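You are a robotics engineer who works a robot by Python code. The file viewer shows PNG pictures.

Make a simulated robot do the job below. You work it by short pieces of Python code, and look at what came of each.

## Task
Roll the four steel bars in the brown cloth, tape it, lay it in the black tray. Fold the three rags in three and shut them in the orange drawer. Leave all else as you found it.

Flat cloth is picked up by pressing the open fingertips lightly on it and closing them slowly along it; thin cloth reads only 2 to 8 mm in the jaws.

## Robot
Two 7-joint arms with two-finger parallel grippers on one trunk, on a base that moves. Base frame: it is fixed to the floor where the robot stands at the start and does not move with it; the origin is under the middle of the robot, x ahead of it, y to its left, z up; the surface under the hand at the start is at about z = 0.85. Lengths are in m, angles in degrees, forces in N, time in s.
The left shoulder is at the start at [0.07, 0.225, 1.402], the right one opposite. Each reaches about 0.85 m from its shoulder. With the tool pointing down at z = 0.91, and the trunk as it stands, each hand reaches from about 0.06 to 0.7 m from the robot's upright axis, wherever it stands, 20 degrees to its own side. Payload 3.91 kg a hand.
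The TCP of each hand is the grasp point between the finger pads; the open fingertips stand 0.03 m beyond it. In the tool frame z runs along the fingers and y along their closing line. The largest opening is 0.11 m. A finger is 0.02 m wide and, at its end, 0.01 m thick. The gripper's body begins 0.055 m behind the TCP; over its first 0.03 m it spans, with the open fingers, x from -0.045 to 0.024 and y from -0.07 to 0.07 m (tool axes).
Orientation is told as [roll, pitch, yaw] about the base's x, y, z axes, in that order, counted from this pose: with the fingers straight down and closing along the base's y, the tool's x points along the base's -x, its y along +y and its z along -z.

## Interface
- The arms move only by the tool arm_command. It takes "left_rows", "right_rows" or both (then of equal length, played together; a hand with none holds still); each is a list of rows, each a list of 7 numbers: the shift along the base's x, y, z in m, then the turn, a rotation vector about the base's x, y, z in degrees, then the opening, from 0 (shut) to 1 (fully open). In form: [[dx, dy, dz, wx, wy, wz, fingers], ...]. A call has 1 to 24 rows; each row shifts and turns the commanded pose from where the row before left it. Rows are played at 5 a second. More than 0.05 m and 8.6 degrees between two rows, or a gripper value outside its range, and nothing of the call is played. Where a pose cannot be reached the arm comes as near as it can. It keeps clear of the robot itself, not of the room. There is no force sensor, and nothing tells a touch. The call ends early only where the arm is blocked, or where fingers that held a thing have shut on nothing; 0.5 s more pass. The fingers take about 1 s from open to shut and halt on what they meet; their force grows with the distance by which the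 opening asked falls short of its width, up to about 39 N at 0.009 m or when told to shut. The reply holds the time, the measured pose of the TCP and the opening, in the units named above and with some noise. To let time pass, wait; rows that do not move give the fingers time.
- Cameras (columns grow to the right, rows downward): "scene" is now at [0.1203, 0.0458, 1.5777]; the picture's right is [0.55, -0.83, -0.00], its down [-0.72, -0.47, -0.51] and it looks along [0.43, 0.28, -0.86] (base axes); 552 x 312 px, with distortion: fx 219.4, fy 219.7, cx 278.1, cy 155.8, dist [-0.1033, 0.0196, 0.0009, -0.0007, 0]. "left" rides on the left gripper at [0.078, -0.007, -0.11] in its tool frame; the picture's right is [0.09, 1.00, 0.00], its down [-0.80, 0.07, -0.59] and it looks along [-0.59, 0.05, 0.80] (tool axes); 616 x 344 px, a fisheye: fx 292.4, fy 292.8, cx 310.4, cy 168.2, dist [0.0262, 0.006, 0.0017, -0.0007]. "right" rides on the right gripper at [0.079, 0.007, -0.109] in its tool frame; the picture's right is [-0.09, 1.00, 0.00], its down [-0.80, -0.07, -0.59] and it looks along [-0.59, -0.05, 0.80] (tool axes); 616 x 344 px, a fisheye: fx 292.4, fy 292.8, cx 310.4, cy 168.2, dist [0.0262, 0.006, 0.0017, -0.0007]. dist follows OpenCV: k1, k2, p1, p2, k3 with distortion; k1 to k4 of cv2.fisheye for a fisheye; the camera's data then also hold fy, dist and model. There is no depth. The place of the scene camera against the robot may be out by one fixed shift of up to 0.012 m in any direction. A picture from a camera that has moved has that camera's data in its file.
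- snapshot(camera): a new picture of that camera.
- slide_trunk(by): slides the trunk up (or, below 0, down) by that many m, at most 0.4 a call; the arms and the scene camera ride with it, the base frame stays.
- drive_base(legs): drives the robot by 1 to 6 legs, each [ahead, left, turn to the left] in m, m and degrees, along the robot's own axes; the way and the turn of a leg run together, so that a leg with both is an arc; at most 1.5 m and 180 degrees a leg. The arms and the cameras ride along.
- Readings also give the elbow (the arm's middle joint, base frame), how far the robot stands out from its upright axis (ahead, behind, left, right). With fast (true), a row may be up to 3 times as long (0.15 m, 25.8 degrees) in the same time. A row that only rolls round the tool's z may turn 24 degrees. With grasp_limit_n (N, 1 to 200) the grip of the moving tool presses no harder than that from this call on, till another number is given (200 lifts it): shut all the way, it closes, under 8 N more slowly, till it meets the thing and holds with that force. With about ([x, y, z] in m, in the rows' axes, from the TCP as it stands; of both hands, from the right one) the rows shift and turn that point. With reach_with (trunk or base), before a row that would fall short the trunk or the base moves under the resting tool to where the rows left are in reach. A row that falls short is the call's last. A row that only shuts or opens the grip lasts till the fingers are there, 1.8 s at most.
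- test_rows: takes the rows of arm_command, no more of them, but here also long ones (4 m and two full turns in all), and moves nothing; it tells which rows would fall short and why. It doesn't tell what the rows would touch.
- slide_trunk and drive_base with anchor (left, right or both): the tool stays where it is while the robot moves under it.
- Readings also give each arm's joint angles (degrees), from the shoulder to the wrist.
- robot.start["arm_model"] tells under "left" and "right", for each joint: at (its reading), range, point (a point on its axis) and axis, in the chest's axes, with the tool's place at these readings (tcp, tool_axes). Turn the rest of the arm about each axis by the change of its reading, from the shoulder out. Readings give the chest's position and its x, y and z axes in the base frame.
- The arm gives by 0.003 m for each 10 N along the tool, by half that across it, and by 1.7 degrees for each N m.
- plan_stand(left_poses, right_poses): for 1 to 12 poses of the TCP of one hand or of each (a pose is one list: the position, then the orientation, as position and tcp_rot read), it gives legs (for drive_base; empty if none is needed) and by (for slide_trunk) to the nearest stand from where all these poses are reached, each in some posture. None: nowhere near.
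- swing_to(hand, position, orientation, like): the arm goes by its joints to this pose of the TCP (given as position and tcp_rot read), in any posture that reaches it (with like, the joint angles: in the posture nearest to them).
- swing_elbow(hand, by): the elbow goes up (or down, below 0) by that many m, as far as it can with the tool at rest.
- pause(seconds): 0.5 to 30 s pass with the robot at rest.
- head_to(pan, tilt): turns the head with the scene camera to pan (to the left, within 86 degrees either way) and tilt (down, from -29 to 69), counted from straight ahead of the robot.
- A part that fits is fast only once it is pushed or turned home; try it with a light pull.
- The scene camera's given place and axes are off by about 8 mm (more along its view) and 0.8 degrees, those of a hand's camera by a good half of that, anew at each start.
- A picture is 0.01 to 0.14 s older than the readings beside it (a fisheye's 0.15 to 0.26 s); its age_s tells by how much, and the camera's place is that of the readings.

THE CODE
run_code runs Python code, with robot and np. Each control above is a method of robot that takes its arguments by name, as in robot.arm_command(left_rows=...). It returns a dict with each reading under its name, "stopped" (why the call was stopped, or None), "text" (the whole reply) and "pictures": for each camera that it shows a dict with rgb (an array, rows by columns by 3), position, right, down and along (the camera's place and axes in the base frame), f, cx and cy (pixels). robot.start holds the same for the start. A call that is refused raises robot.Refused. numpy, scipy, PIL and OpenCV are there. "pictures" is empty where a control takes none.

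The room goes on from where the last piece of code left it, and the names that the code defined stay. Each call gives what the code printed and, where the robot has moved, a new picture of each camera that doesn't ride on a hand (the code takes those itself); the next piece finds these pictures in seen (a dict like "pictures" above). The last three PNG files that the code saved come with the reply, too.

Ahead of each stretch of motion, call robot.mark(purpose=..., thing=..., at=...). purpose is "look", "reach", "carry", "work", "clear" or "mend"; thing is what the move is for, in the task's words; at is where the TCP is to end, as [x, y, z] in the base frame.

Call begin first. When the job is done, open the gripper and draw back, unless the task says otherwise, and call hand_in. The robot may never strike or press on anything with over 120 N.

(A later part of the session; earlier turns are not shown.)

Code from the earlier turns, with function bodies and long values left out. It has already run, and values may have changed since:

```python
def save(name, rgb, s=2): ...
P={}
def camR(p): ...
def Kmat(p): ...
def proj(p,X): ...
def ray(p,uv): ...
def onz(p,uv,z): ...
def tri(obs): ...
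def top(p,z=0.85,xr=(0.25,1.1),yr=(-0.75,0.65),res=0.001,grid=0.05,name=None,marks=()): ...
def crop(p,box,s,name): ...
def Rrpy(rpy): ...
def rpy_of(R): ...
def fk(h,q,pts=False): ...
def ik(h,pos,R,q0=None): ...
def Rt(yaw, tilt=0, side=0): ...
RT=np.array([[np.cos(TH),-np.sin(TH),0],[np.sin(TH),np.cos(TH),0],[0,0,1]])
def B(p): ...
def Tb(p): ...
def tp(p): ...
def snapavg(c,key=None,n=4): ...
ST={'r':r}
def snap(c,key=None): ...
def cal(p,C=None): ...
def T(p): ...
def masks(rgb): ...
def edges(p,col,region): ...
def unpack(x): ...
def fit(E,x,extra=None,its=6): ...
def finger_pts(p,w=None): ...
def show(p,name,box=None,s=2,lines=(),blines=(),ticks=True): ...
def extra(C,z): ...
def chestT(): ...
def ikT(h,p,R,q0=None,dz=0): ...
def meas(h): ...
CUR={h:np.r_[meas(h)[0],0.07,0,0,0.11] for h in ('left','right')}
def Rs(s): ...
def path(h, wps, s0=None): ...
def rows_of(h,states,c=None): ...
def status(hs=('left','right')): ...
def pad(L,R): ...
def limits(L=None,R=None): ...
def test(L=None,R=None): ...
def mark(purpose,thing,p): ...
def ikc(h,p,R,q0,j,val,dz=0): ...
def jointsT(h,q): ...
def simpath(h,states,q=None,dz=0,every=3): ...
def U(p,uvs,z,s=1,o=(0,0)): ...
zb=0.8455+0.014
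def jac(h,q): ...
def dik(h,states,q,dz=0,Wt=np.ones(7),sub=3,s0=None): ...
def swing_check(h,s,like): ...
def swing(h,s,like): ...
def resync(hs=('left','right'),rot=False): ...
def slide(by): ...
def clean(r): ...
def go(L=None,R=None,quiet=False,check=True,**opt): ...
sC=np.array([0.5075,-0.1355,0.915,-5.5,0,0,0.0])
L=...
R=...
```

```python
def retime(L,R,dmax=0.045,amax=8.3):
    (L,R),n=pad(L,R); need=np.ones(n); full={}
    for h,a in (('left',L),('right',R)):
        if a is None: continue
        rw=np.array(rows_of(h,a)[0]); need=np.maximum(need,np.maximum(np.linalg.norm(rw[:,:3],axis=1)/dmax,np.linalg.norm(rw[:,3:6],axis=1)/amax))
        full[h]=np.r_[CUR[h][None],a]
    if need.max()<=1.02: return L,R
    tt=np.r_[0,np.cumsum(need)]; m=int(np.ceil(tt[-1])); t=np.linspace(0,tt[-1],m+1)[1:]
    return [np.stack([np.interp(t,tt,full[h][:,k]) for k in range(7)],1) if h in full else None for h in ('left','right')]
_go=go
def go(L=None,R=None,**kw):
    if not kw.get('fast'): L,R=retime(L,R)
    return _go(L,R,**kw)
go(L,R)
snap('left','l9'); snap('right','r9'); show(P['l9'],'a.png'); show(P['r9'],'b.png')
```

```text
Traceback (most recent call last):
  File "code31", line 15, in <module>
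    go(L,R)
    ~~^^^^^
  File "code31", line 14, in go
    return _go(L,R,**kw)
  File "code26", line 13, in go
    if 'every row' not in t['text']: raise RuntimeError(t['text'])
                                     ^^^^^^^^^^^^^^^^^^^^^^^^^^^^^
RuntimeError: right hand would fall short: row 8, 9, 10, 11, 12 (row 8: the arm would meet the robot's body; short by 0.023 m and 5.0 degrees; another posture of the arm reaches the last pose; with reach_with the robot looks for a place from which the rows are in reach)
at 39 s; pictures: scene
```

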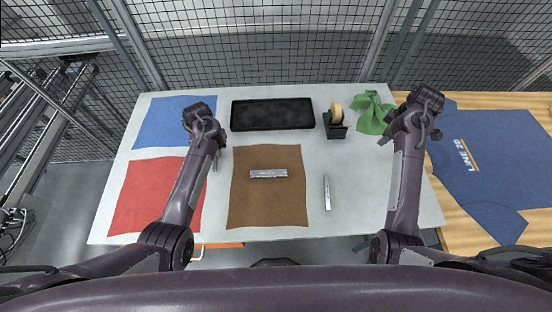

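```python
def ok(L=None,R=None,verbose=False):
    L,R=retime(L,R); (L,R),n=pad(L,R); k=int(np.ceil(n/24)); kw={}
    for h,a in (('left',L),('right',R)):
        if a is not None: kw[h+'_rows']=rows_of(h,a[::-1][::k][::-1])[0]
    t=robot.test_rows(**kw)['text']
    return True if 'every row' in t else t[:170]
end=dict(u=0.444,v=-0.1583,z=0.905,yaw=-5.5,tilt=0,w=0.036)
V={
 'a':[(4,dict(u=0.55,v=-0.28,z=0.93,yaw=30,tilt=6)),(7,end),(3,dict(z=0.8805))],
 'b':[(5,dict(u=0.58,v=-0.24,z=0.93,yaw=10,tilt=6)),(6,end),(3,dict(z=0.8805))],
 'c':[(5,dict(u=0.50,v=-0.33,z=0.94,yaw=20,tilt=6)),(6,end),(3,dict(z=0.8805))],
 'd':[(6,dict(u=0.52,v=-0.25,z=0.93,yaw=20,tilt=6,side=8)),(6,dict(end,side=0)),(3,dict(z=0.8805))],
 'e':[(6,dict(u=0.52,v=-0.25,z=0.93,yaw=20,tilt=6,side=-8)),(6,dict(end,side=0)),(3,dict(z=0.8805))],
 'f':[(6,dict(u=0.52,v=-0.25,z=0.93,yaw=40,tilt=0)),(7,end),(3,dict(z=0.8805))],
}
for k,w in V.items(): print(k,ok(None,path('right',w)))
print(ok(L))
```

```text
a right hand would fall short: row 7, 8, 9, 10, 11 (row 7: the arm would meet the robot's body; short by 0.013 m and 3.0 degrees; another posture of the arm reaches the las
b right hand would fall short: row 7, 8, 9, 10, 11 (row 7: the arm would meet the robot's body; short by 0.026 m and 4.0 degrees; another posture of the arm reaches the las
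c right hand would fall short: row 8, 9, 10, 11 (row 8: the arm would meet the robot's body; short by 0.026 m and 3.0 degrees; another posture of the arm reaches the last p
d right hand would fall short: row 9, 10, 11, 12 (row 9: the arm would meet the robot's body; short by 0.02 m and 5.0 degrees; another posture of the arm reaches the last p
e right hand would fall short: row 7, 8, 9, 10, 11 (row 7: the arm would meet the robot's body; short by 0.019 m and 4.0 degrees; another posture of the arm reaches the las
f right hand would fall short: row 10, 11, 12, 13 (row 10: the arm would meet the robot's body; short by 0.018 m and 7.0 degrees; another posture of the arm reaches the las
True
at 39 s; pictures: scene
```

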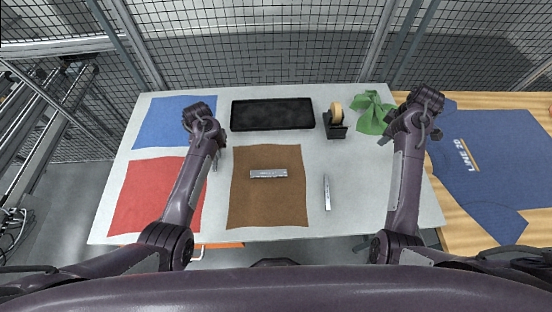

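```python
p=snapavg('scene','s9',8)
def bright(p,g=0.55):
    q=dict(p); q['rgb']=(255*(p['rgb']/255.)**g).astype(np.uint8); return q
show(bright(p),'a.png',(310,90,365,150),16)
show(bright(P['r6']),'b.png',(0,0,150,260),4)
show(bright(P['r5']),'c.png',(0,0,150,260),4)
```

```text
at 39 s; pictures: a.png, b.png, c.png
```

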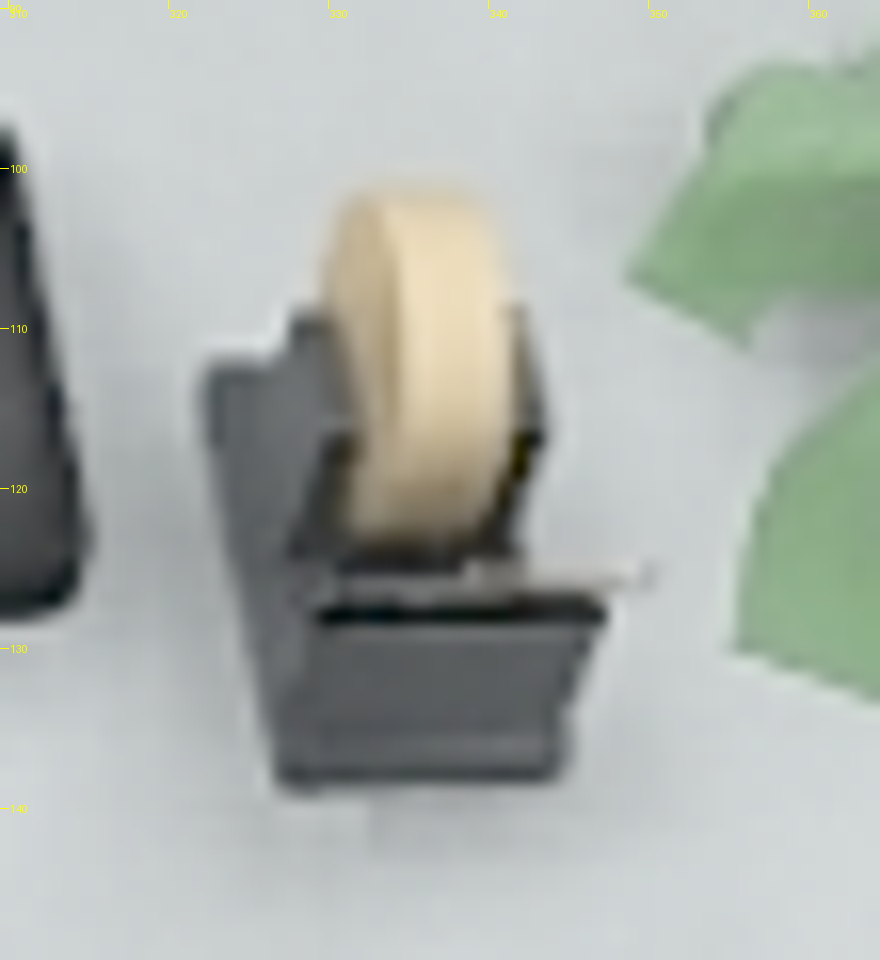

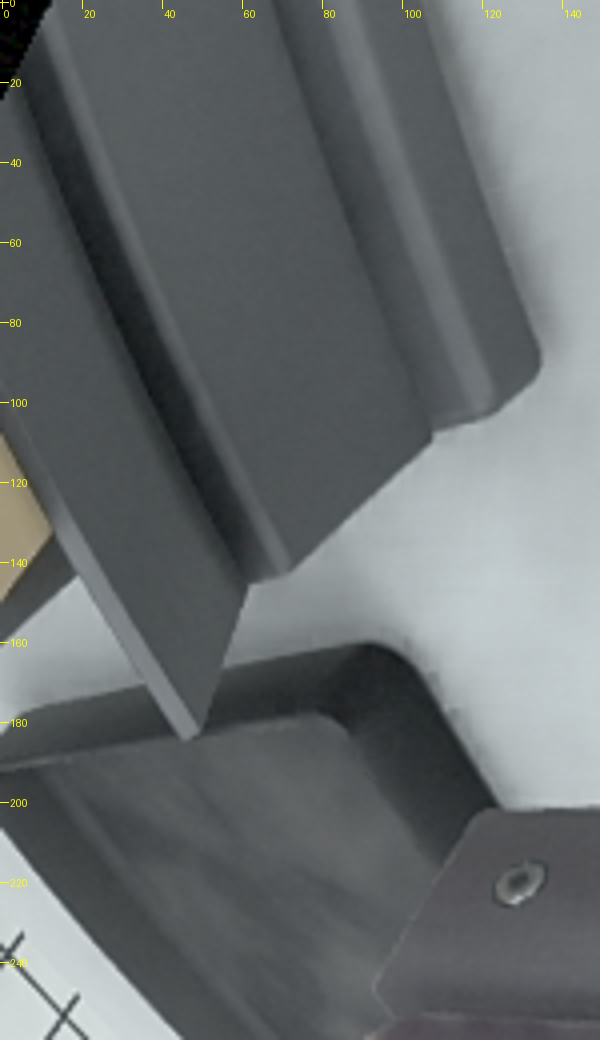

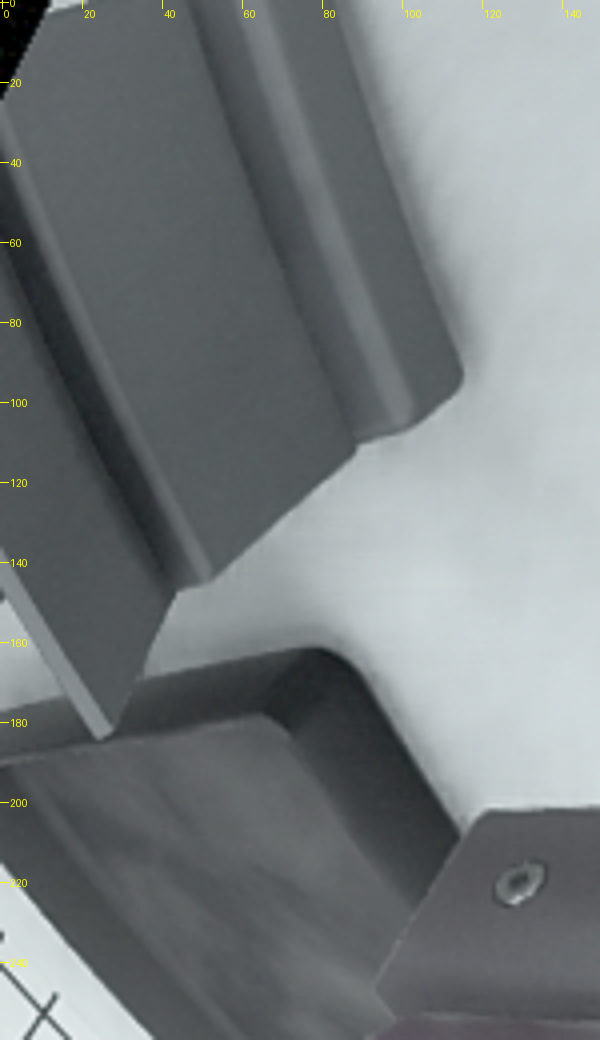

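```python
V={
 'g':[(6,dict(u=0.52,v=-0.25,z=0.93,yaw=20,tilt=6,side=15)),(6,dict(end,side=3)),(3,dict(z=0.8805,side=0))],
 'h':[(10,dict(u=0.45,v=-0.17,z=0.975,yaw=0,tilt=4)),(3,end),(3,dict(z=0.8805))],
 'i':[(4,dict(u=0.57,v=-0.30,z=0.91,yaw=30,tilt=0)),(7,dict(end,z=0.898)),(2,dict(z=0.8805))],
 'j':[(7,dict(u=0.47,v=-0.2,z=0.93,yaw=45,tilt=0)),(6,end),(3,dict(z=0.8805))],
}
for k,w in V.items(): print(k,ok(None,path('right',w)))
sC=np.array([0.444,-0.1583,0.91,-5.5,0,0,0.045]); q=np.array(ST['r']['right_joint angles'])
for j5 in (0,20,40,55):
    q,er=ikc('right',sC[:3],Rs(sC),q,4,j5); print(q.round(),round(er,1),jointsT('right',q)[3].round(3))
    if j5==40: qC=q.copy()
swing_check('right',sC,qC)
```

```text
g right hand would fall short: row 9, 10, 11, 12 (row 9: the arm would meet the robot's body; short by 0.004 m and 1.0 degrees; another posture of the arm reaches the last 
h right hand would fall short: row 5, 6, 7, 8, 9, 10, 11 (row 5: the arm would meet the robot's body; short by 0.006 m and 1.0 degrees; another posture of the arm reaches t
i right hand would fall short: row 7, 8, 9, 10, 11 (row 7: the arm would meet the robot's body; short by 0.007 m and 1.0 degrees; another posture of the arm reaches the las
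j right hand would fall short: row 11, 12, 13, 14, 15 (row 11: the arm would meet the robot's body; short by 0.007 m and 8.0 degrees; another posture of the arm reaches the
[-22.   5. -11. 121.   0. -99.  17.] 0.0 [ 0.092 -0.23   1.065]
[-20.  10. -18. 121.  20. -99.   6.] 0.0 [ 0.103 -0.258  1.065]
[ -16.   16.  -25.  120.   40. -101.   -5.] 0.0 [ 0.124 -0.285  1.065]
[ -12.   20.  -32.  118.   55. -103.  -13.] 0.0 [ 0.146 -0.305  1.067]
[[0.637, -0.362, 0.985], [0.624, -0.343, 0.978], [0.609, -0.321, 0.97], [0.591, -0.297, 0.96], [0.57, -0.271, 0.949], [0.545, -0.243, 0.937], [0.515, -0.215, 0.927], [0.482, -0.186, 0.917], [0.444, -0.158, 0.91]]
at 39 s; pictures: scene
```

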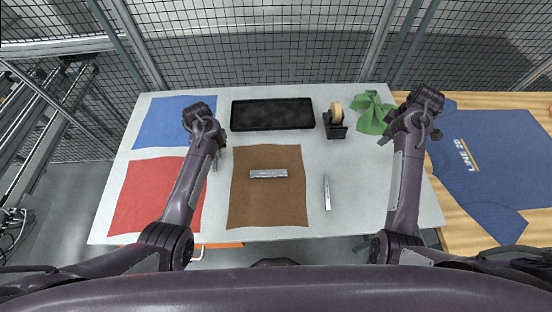

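```python
go(L)
snap('left','l9'); show(P['l9'],'a.png')
mark("reach","last steel bar",sC)
swing('right',sC,qC)
snap('right','r9'); show(P['r9'],'b.png')
```

```text
left pos [0.588  0.0317 0.8969] err mm [0.8 0.2 0.4] deg [0.1 0.2 0.2] w 0.0133 q [12.6, -5.9, -29.1, 83.3, 7.8, -97.3, -68.0] elbow [0.27 0.2  1.06]
t 43.0 chest [0.121 0.015 1.35 ] stopped None
Traceback (most recent call last):
  File "code35", line 5, in <module>
    swing('right',sC,qC)
    ~~~~~^^^^^^^^^^^^^^^
  File "code22", line 8, in swing
    r=robot.swing_to(hand=h,position=[float(a) for a in B(s[:3])],orientation=[float(a) for a in rpy_of(RT@Rs(s))],like=[float(a) for a in like])
Refused: it found no way there; nothing moved
at 43 s; pictures: scene, a.png
```

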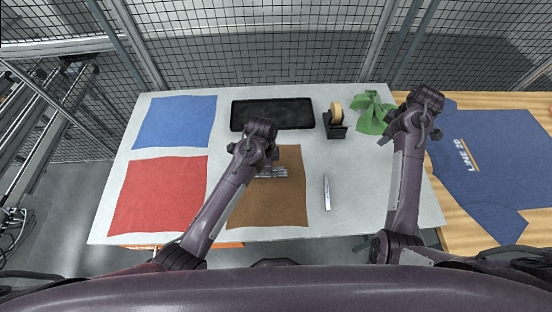

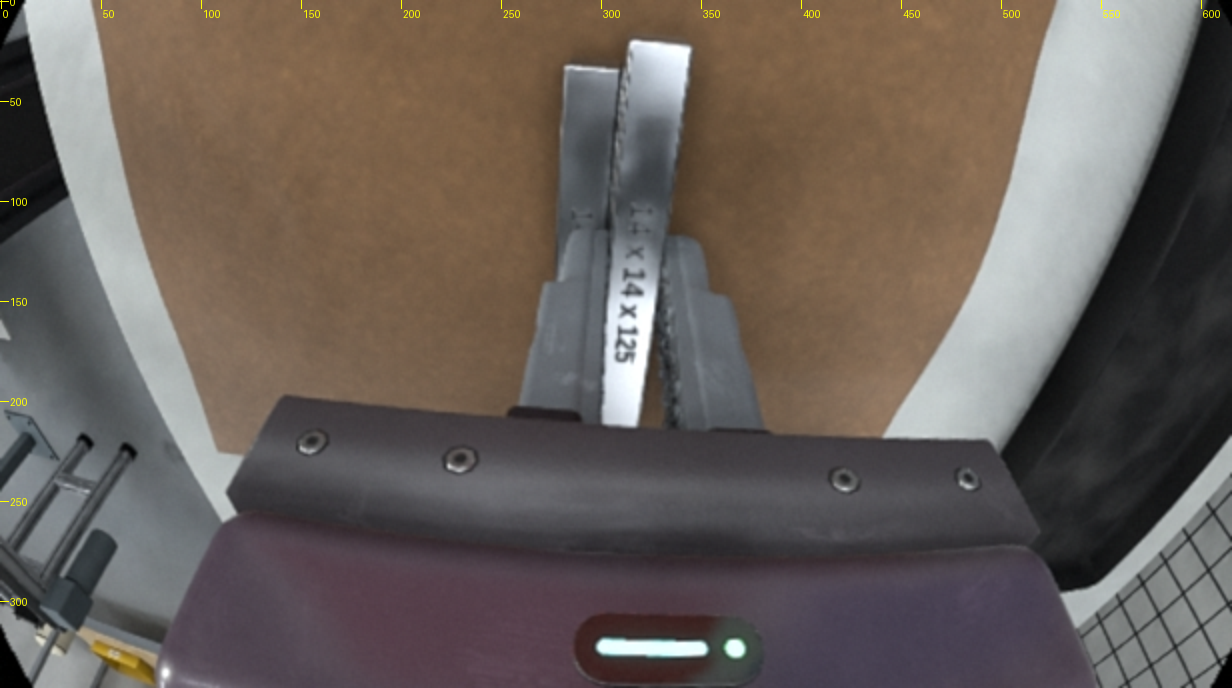

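```python
mark("clear","steel bar",[0.672,0.115,0.925])
go(path('left',[(1,dict(w=0.022))]),quiet=True)
go(path('left',[(2,dict(z=0.92)),(5,dict(u=0.672,v=0.115,z=0.925,w=0.04))]))
snap('left','l10'); show(P['l10'],'a.png')
for k,w in V.items(): print(k,ok(None,path('right',w)))
print(robot.plan_stand(right_poses=[list(map(float,np.r_[B(sC[:3]),rpy_of(RT@Rs(sC))]))])['text'])
```

```text
left pos [0.6713 0.1148 0.9258] err mm [-0.7 -0.2  0.8] deg [-0.2  0.1  0.2] w 0.0396 q [23.1, -5.9, -14.0, 74.8, 2.5, -98.4, -77.2] elbow [0.32 0.21 1.08]
t 46.0 chest [0.121 0.015 1.35 ] stopped None
g right hand would fall short: row 9, 10, 11, 12 (row 9: the arm would meet the robot's body; short by 0.004 m and 1.0 degrees; another posture of the arm reaches the last 
h right hand would fall short: row 5, 6, 7, 8, 9, 10, 11 (row 5: the arm would meet the robot's body; short by 0.006 m and 1.0 degrees; another posture of the arm reaches t
i right hand would fall short: row 7, 8, 9, 10, 11 (row 7: the arm would meet the robot's body; short by 0.007 m and 1.0 degrees; another posture of the arm reaches the las
j right hand would fall short: row 11, 12, 13, 14, 15 (row 11: the arm would meet the robot's body; short by 0.007 m and 8.0 degrees; another posture of the arm reaches the
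legs: []
by: 0.0
at 46 s; pictures: scene, a.png
```

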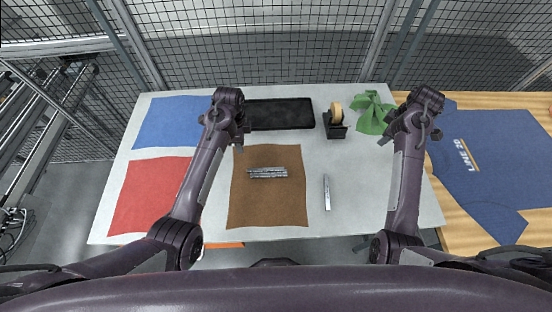

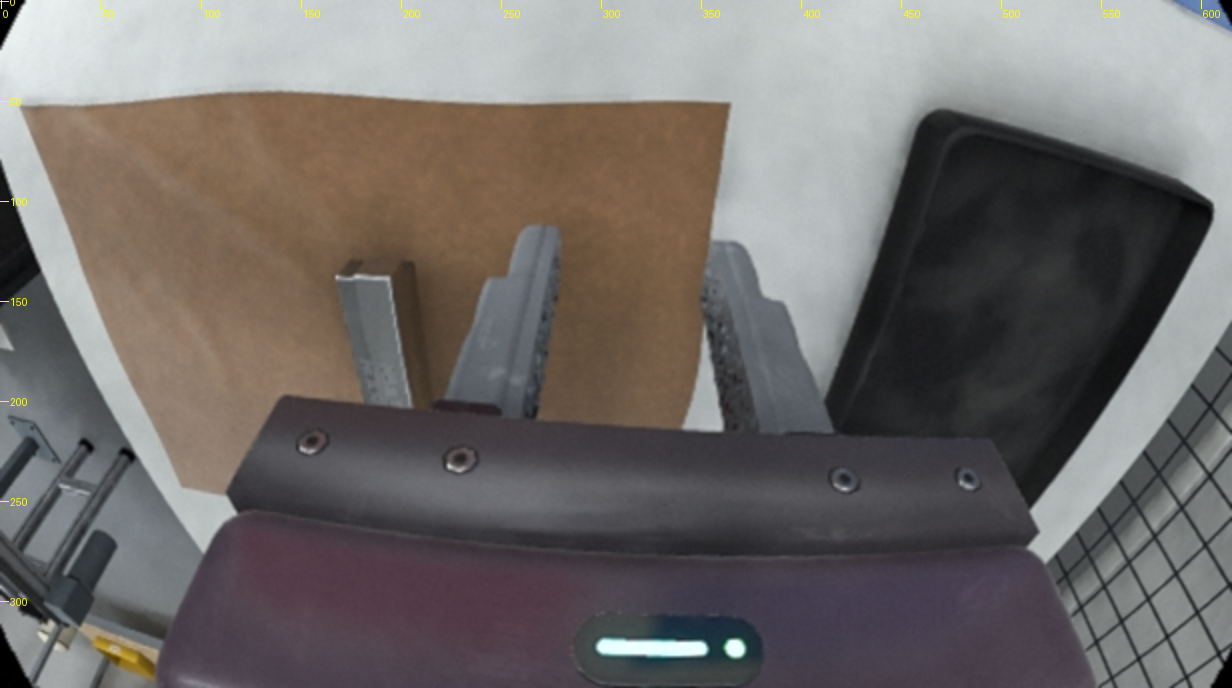

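```python
mark("reach","last steel bar",sC)
for z in (0.91,0.935,0.96):
    sC[2]=z; qC,er=ikc('right',sC[:3],Rs(sC),qC,4,35)
    try:
        swing('right',sC,qC); break
    except robot.Refused as e: print(z,e)
snap('right','r9'); show(P['r9'],'b.png')
```

```text
0.91 it found no way there; nothing moved
0.935 it found no way there; nothing moved
0.96 it found no way there; nothing moved
at 46 s; pictures: scene, b.png
```

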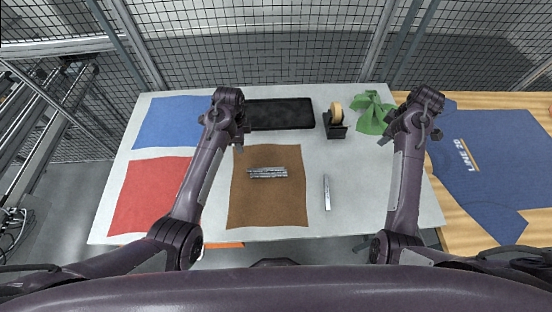

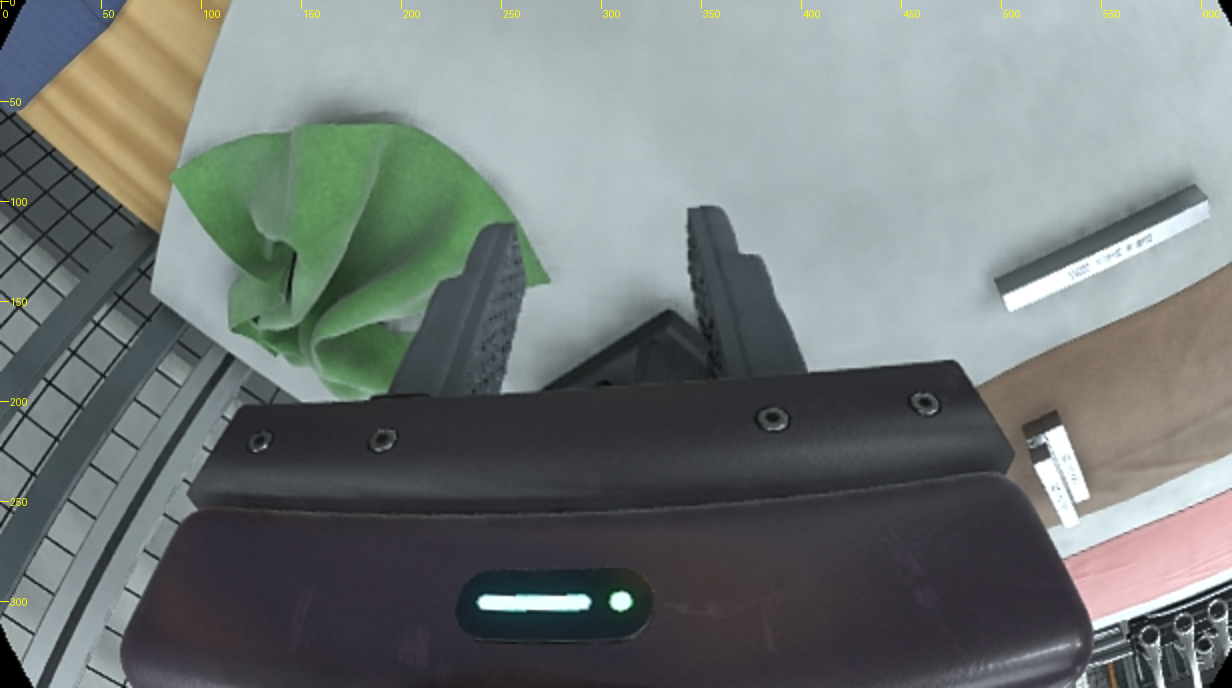

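```python
r1=path('right',[(5,dict(u=0.55,v=-0.27,z=0.945,yaw=25,tilt=14)),(6,dict(u=0.444,v=-0.1583,z=0.905,yaw=-5.5,tilt=9,w=0.036)),(3,dict(z=0.8805,tilt=0))])
r2=path('right',[(3,dict(z=0.905,tilt=8,u=0.45)),(6,dict(u=0.52,v=-0.11,z=0.925,yaw=45,tilt=10)),(6,dict(u=0.568,v=-0.045,z=0.915,yaw=88,tilt=0)),(2,dict(u=0.572,v=-0.043,z=0.897,yaw=90))],r1[-1])
print(ok(None,r1),ok(None,np.r_[r1,r2]))
```

```text
True True
at 46 s; pictures: scene
```

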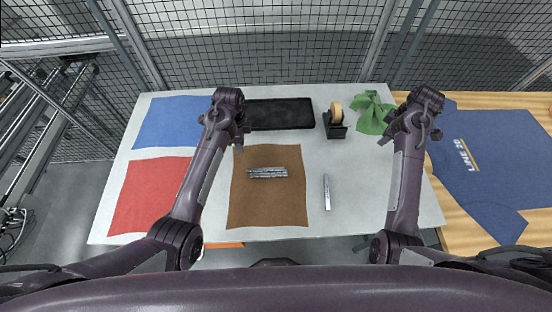

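```python
mark("reach","last steel bar",[0.444,-0.1583,0.8805])
go(None,r1)
snap('right','r10'); show(P['r10'],'b.png',blines=finger_pts(P['r10']))
p=snapavg('scene','s10',4); top(T(p),z=0.876,name='top1.png',xr=(0.5,0.66),yr=(-0.08,0.13),res=0.0002,grid=0.01)
```

```text
right pos [ 0.444  -0.158   0.8803] err mm [-0.   0.3 -0.2] deg [ 0.2 -0.1 -0.2] w 0.037 q [-20.1, 10.0, -19.7, 116.3, 31.0, -94.3, -3.2] elbow [ 0.1  -0.25  1.06]
t 50.3 chest [0.12  0.016 1.35 ] stopped None
at 50 s; pictures: scene, b.png, top1.png
```

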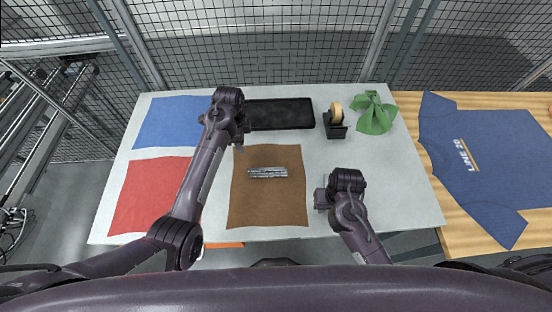

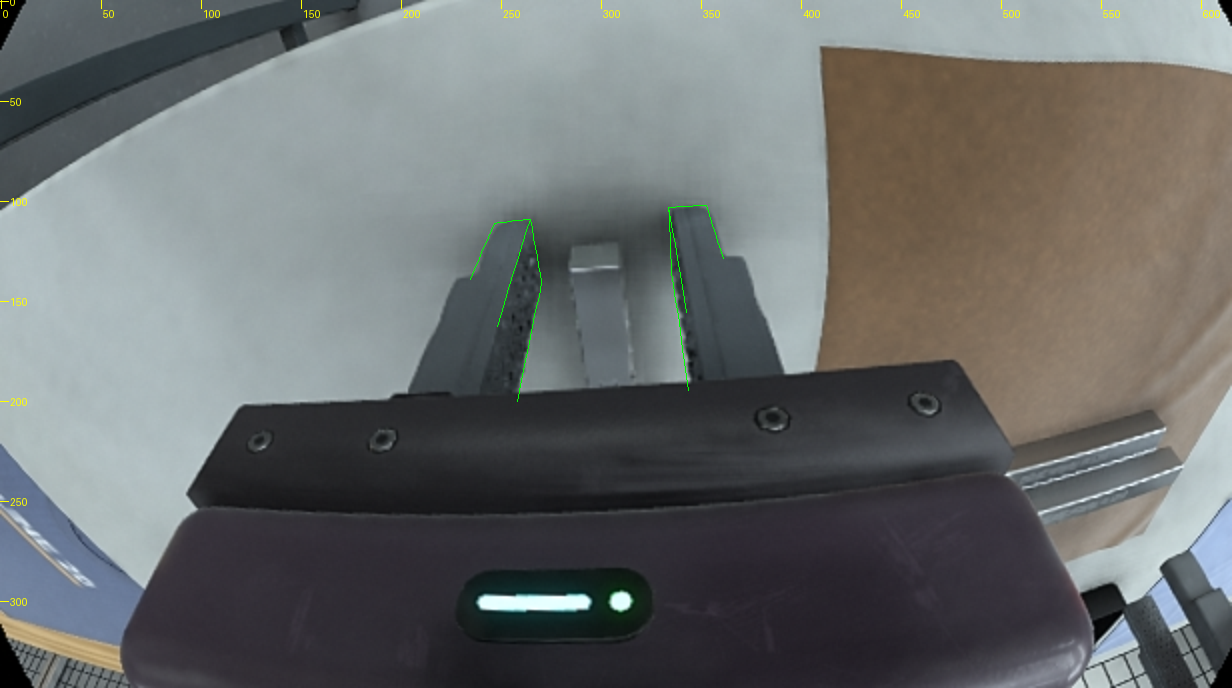

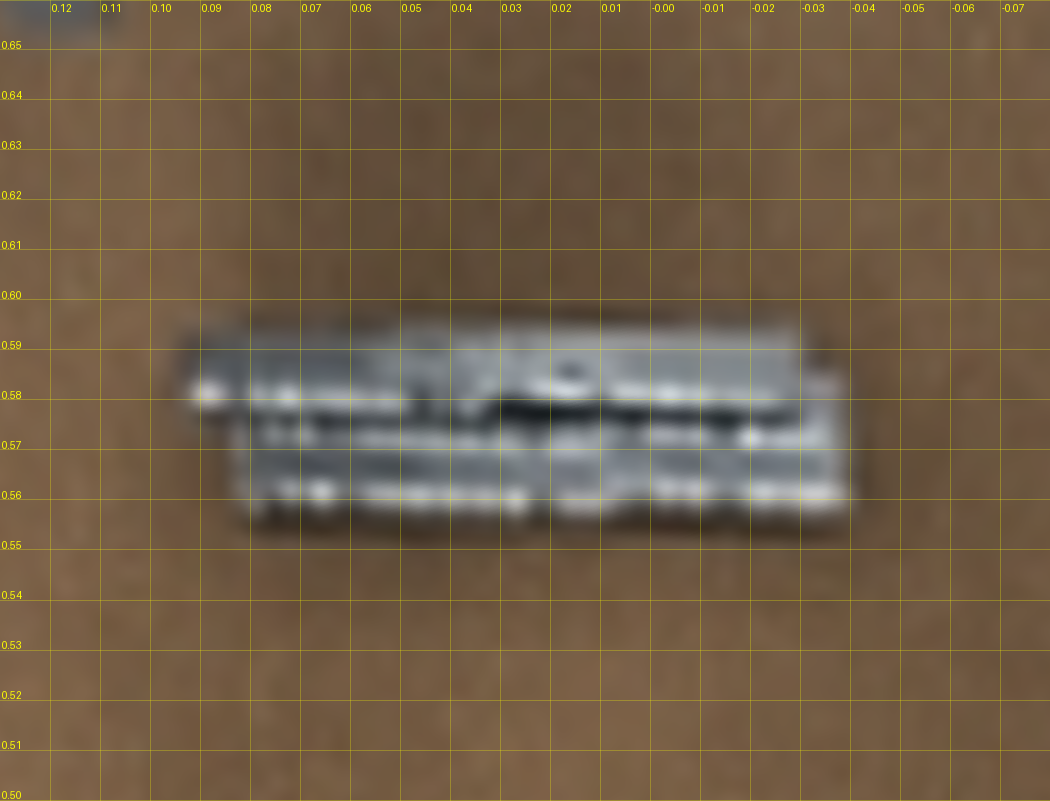

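```python
print(U(P['r10'],[(571,268),(622,265)],zb,2).round(4))
go(None,path('right',[(1,dict(w=0.0))]))
mark("carry","last steel bar",[0.5722,-0.0435,0.897])
go(None,path('right',[(3,dict(z=0.905,tilt=8,u=0.45)),(6,dict(u=0.51,v=-0.11,z=0.925,yaw=45,tilt=10)),(7,dict(u=0.569,v=-0.0435,z=0.905,yaw=90,tilt=0))]))
snap('right','r11'); show(P['r11'],'b.png'); snap('left','l11'); show(P['l11'],'a.png')
```

```text
[[ 0.4443 -0.1661  0.8595]
 [ 0.446  -0.1528  0.8595]]
right pos [ 0.4439 -0.1582  0.8806] err mm [-0.1  0.1  0.1] deg [ 0.2 -0.  -0.2] w 0.0133 q [-20.1, 10.0, -19.7, 116.4, 31.0, -94.4, -3.2] elbow [ 0.1  -0.25  1.06]
t 51.1 chest [0.12  0.016 1.35 ] stopped None
right pos [ 0.5693 -0.0427  0.9051] err mm [0.3 0.8 0.1] deg [-0.  -0.1 -0. ] w 0.0133 q [5.8, -3.8, -20.6, 93.1, -9.3, -99.7, -59.8] elbow [ 0.24 -0.18  1.06]
t 55.0 chest [0.122 0.017 1.35 ] stopped None
at 55 s; pictures: scene, b.png, a.png
```

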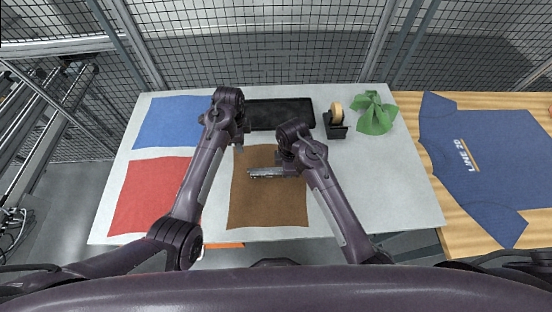

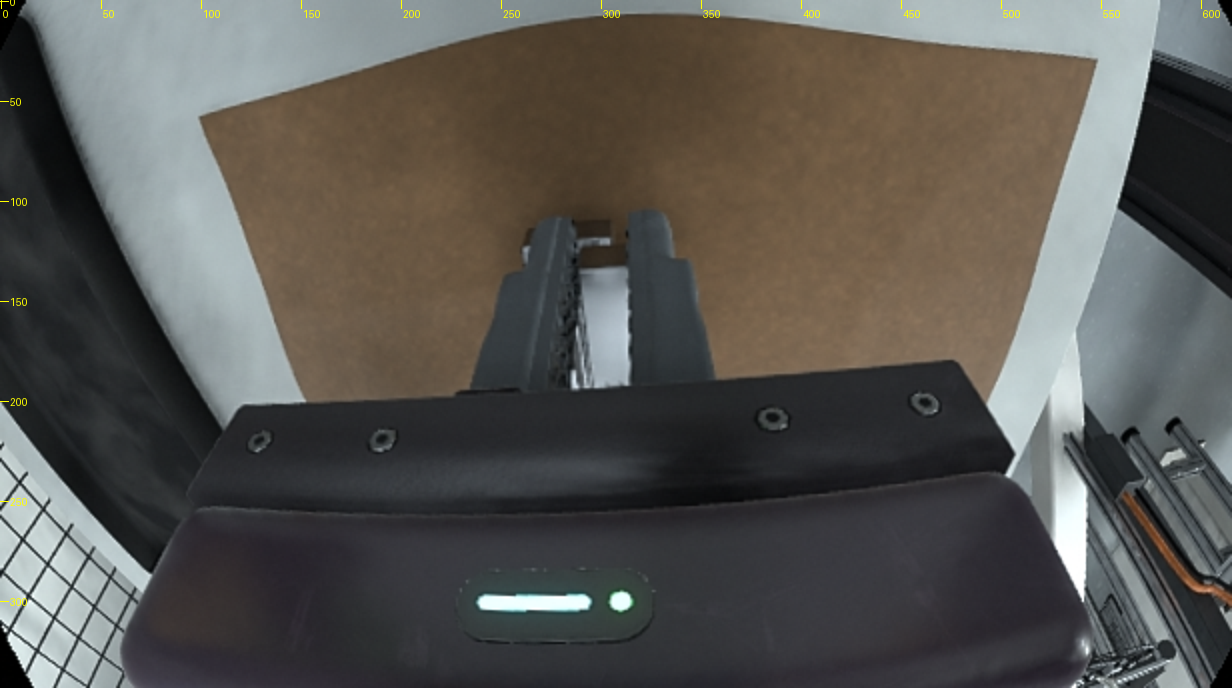

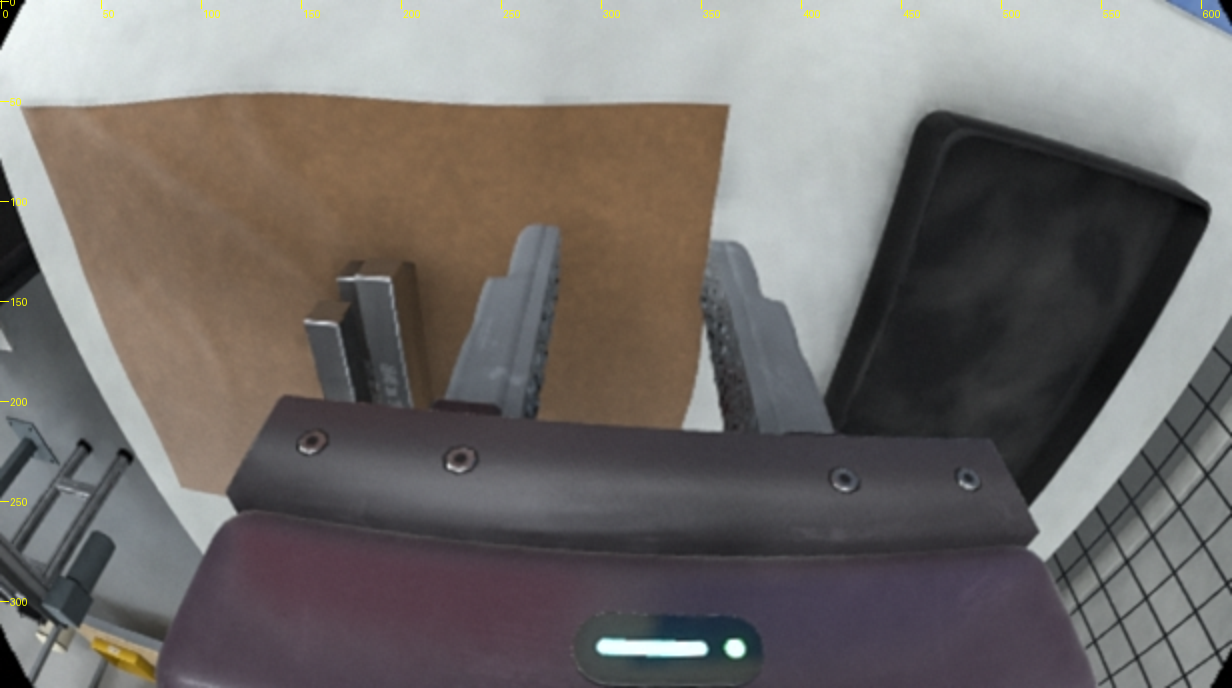

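```python
print('A left end',U(P['l11'],[(358,277),(390,277)],0.8765,2).round(4))
print('C left end',U(P['l11'],[(305,321),(337,322)],0.8845,2).round(4))
print('pair right end',U(P['r11'],[(524,247),(610,240)],0.8625,2).round(4))
print('C right end',U(P['r11'],[(581,268),(627,267)],0.8845,2).round(4))
go(None,path('right',[(2,dict(u=0.5722,v=-0.0435,z=0.8973))]))
snap('left','l12'); show(P['l12'],'a.png',(120,100,260,220),8)
```

```text
A left end [[0.5817 0.0934 0.8765]
 [0.5936 0.0942 0.8765]]
C left end [[0.5616 0.0791 0.8845]
 [0.5745 0.0799 0.8845]]
pair right end [[ 0.5932 -0.0385  0.8625]
 [ 0.5672 -0.0382  0.8625]]
C right end [[ 0.5742 -0.0418  0.8845]
 [ 0.5622 -0.041   0.8845]]
right pos [ 0.5717 -0.0428  0.8968] err mm [-0.5  0.7 -0.5] deg [-0. -0. -0.] w 0.0133 q [6.2, -3.7, -20.6, 91.4, -9.3, -98.4, -59.8] elbow [ 0.24 -0.18  1.06]
t 55.8 chest [0.121 0.017 1.35 ] stopped None
at 56 s; pictures: scene, a.png
```

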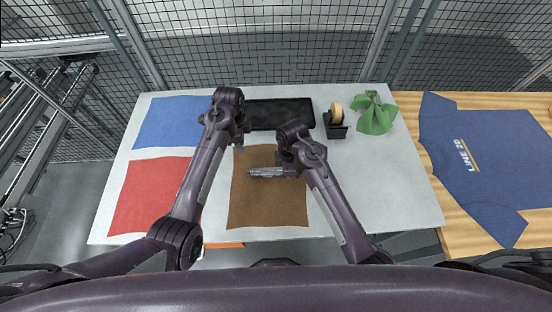

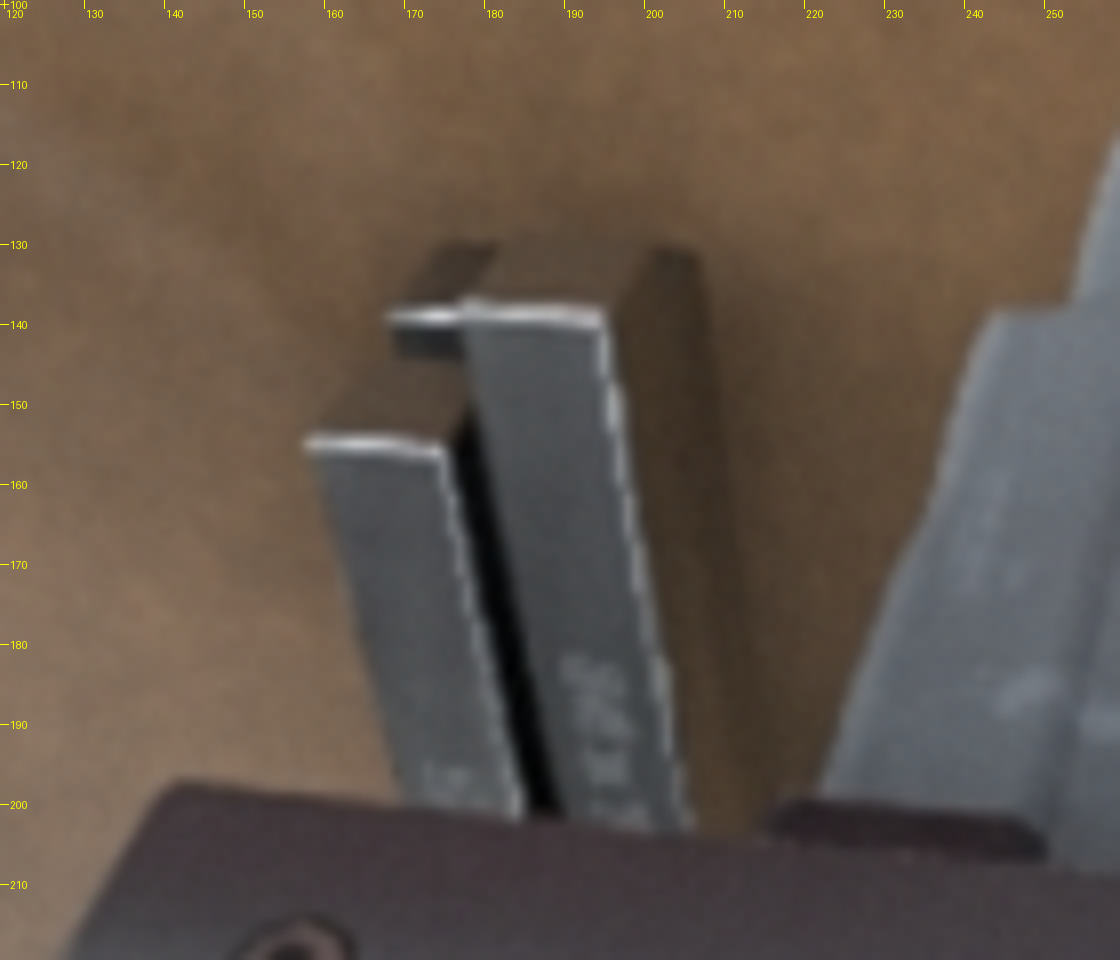

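```python
mark("clear","last steel bar",[0.5735,-0.05,0.9])
go(None,path('right',[(1,dict(w=0.024))]),quiet=True)
mark("reach","far hem of the brown cloth",[0.665,-0.06,0.8762])
R=path('right',[(2,dict(v=-0.06,z=0.908)),(4,dict(u=0.664,z=0.898,w=0.04)),(3,dict(u=0.665,z=0.8762))])
L=path('left',[(2,{}),(4,dict(u=0.666,v=0.11,z=0.898)),(3,dict(u=0.666,z=0.8757))])
go(L,R)
snap('right','r13'); show(P['r13'],'b.png'); snap('left','l13'); show(P['l13'],'a.png')
```

```text
left pos [0.6665 0.111  0.8811] err mm [0.5 1.  5.4] deg [-0.2 -0.2  0.2] w 0.0396 q [22.2, -6.1, -14.4, 68.6, 2.0, -91.2, -76.3] elbow [0.32 0.21 1.08]
right pos [ 0.6646 -0.0592  0.8812] err mm [-0.4  0.8  5. ] deg [ 0.1 -0.2 -0. ] w 0.0396 q [22.9, -6.4, -14.3, 67.5, -10.3, -91.0, -63.9] elbow [ 0.32 -0.17  1.08]
t 58.7 chest [0.118 0.017 1.351] stopped None
at 59 s; pictures: scene, b.png, a.png
```

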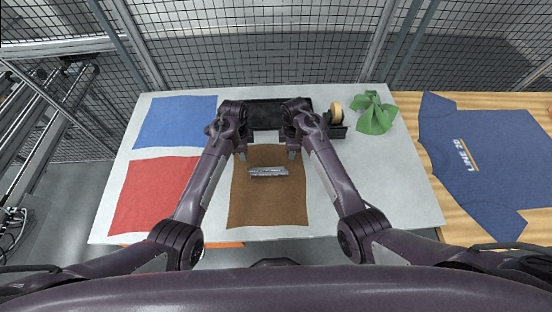

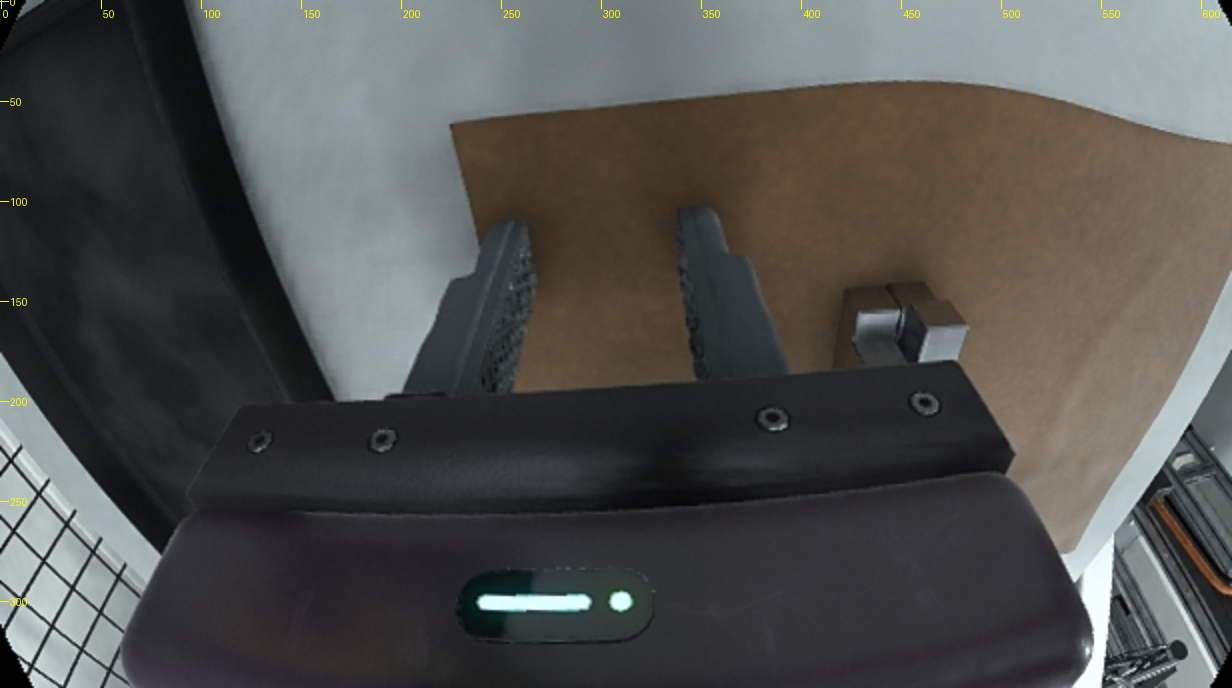

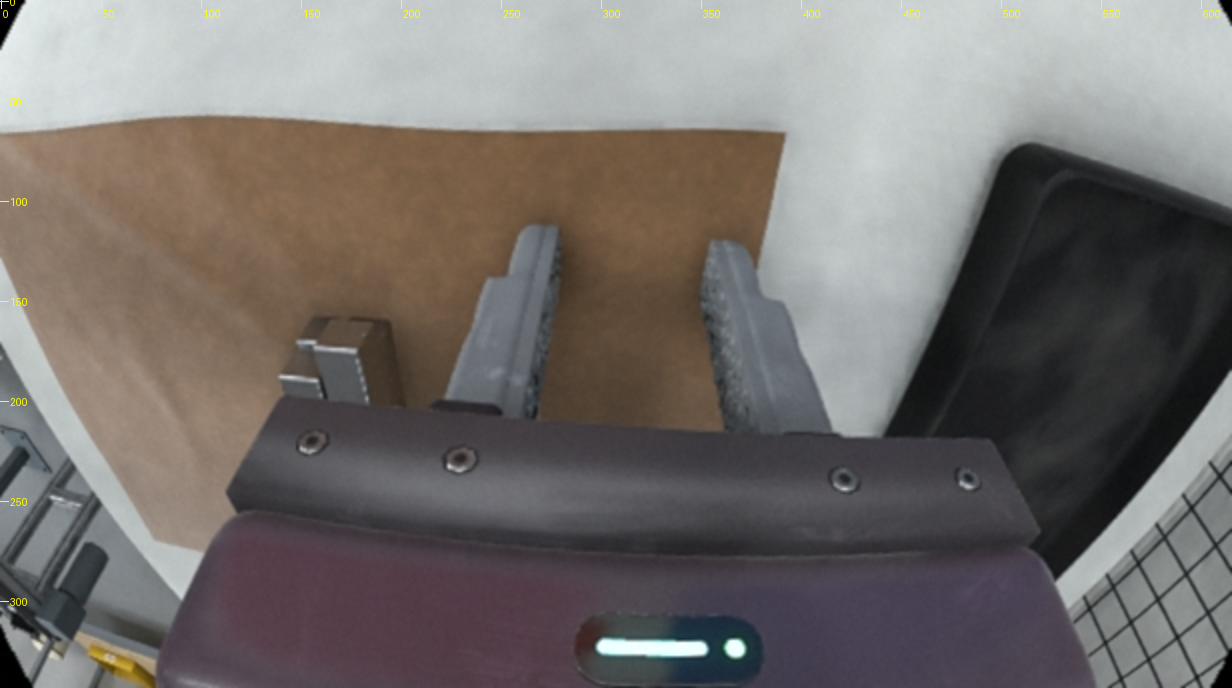

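```python
ZC=0.8811   # TCP height with the tips on one layer of cloth
mark("work","far hem of the brown cloth",[0.647,-0.06,ZC])
L=path('left',[(1,dict(z=ZC-0.0028,w=0.036)),(5,dict(u=0.652,w=0.014)),(1,dict(u=0.649,w=0.0)),(2,dict(u=0.648))])
R=path('right',[(1,dict(z=ZC-0.0024,w=0.036)),(5,dict(u=0.651,w=0.014)),(1,dict(u=0.648,w=0.0)),(2,dict(u=0.647))])
go(L,R,grasp_limit_n=20)
snap('right','r13'); show(P['r13'],'b.png'); snap('left','l13'); show(P['l13'],'a.png')
```

```text
left pos [0.6482 0.1105 0.8811] err mm [0.2 0.5 2.8] deg [-0.2 -0.3 -0.2] w 0.0052 q [18.2, -5.2, -15.5, 74.2, 1.9, -92.6, -75.8] elbow [0.3  0.21 1.07]
right pos [ 0.6476 -0.059   0.8812] err mm [0.6 1.  2.5] deg [ 0.  -0.1  0.1] w 0.0019 q [19.3, -5.8, -15.0, 72.6, -10.7, -92.5, -63.2] elbow [ 0.3  -0.17  1.08]
t 61.0 chest [0.12  0.017 1.35 ] stopped None
at 61 s; pictures: scene, b.png, a.png
```

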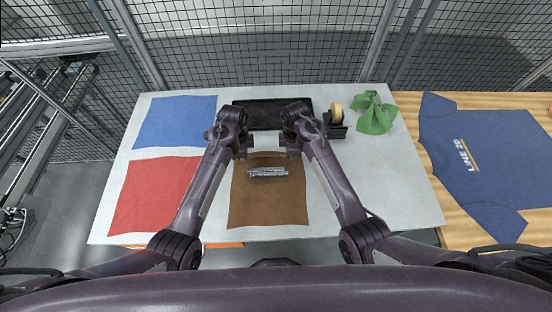

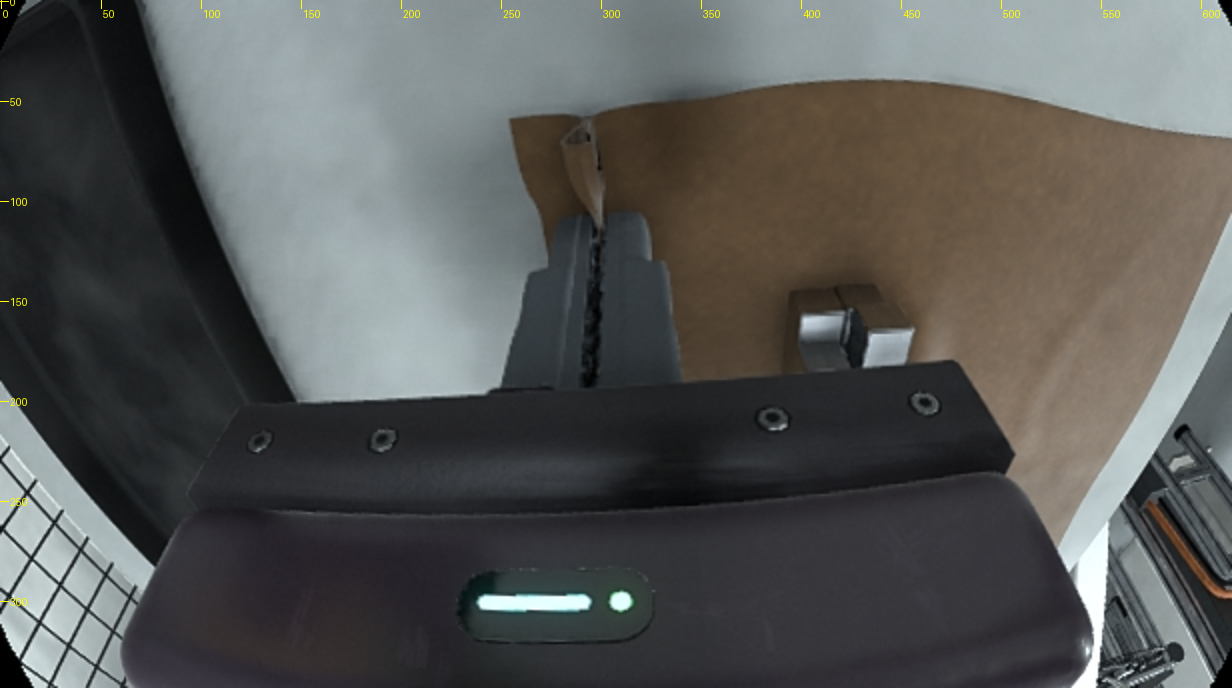

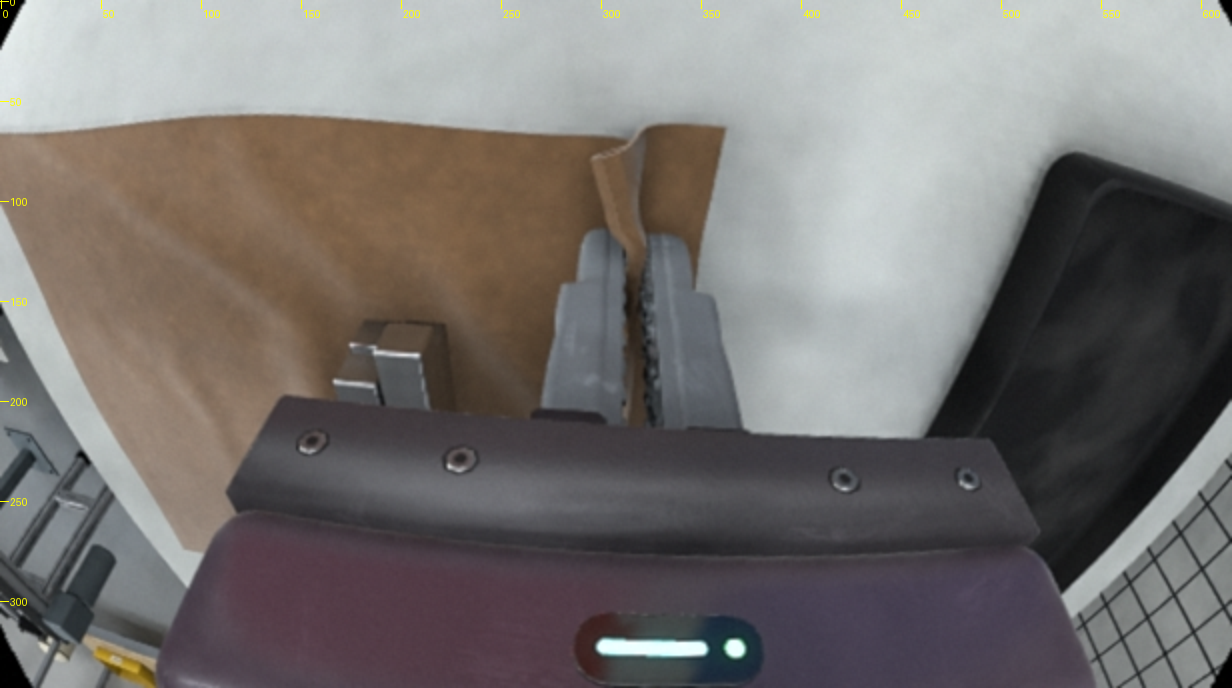

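```python
def tip_of(s,d=0.03):
    s=np.array(s,float); s[:3]=s[:3]+Rs(s)[:,2]*d; return s
def tpath(h,wps,s0=None,d=0.03):
    # like path, but u,v,z are those of the point between the fingertips
    a=path(h,wps,tip_of(CUR[h] if s0 is None else s0,d))
    return np.array([tip_of(s,-d) for s in a])
W=[(2,dict(u=0.641,z=0.870,tilt=5)),(3,dict(u=0.620,z=0.893,tilt=20)),(3,dict(u=0.592,z=0.901,tilt=38)),(3,dict(u=0.571,z=0.890,tilt=55))]
L=tpath('left',W); R=tpath('right',W)
mark("work","brown cloth: fold the far end over the bars",R[-1])
go(L,R)
snap('right','r14'); show(P['r14'],'b.png'); snap('left','l14'); show(P['l14'],'a.png')
show(snapavg('scene','s14',3),'c.png',(200,110,340,250),7)
```

```text
left pos [0.5461 0.1097 0.9079] err mm [-0.3 -0.3  0.7] deg [ 0.   0.  -0.2] w 0.0052 q [3.2, 31.5, -68.2, 107.0, 55.7, -42.4, -68.5] elbow [0.21 0.38 1.08]
right pos [ 0.546  -0.0591  0.9069] err mm [-0.4  0.9 -0.3] deg [-0.1  0.2 -0.1] w 0.0019 q [31.3, 33.1, -101.8, 103.7, 67.0, -57.6, -51.7] elbow [ 0.32 -0.36  1.12]
t 64.4 chest [0.119 0.017 1.35 ] stopped None
at 64 s; pictures: scene, b.png, a.png, c.png
```

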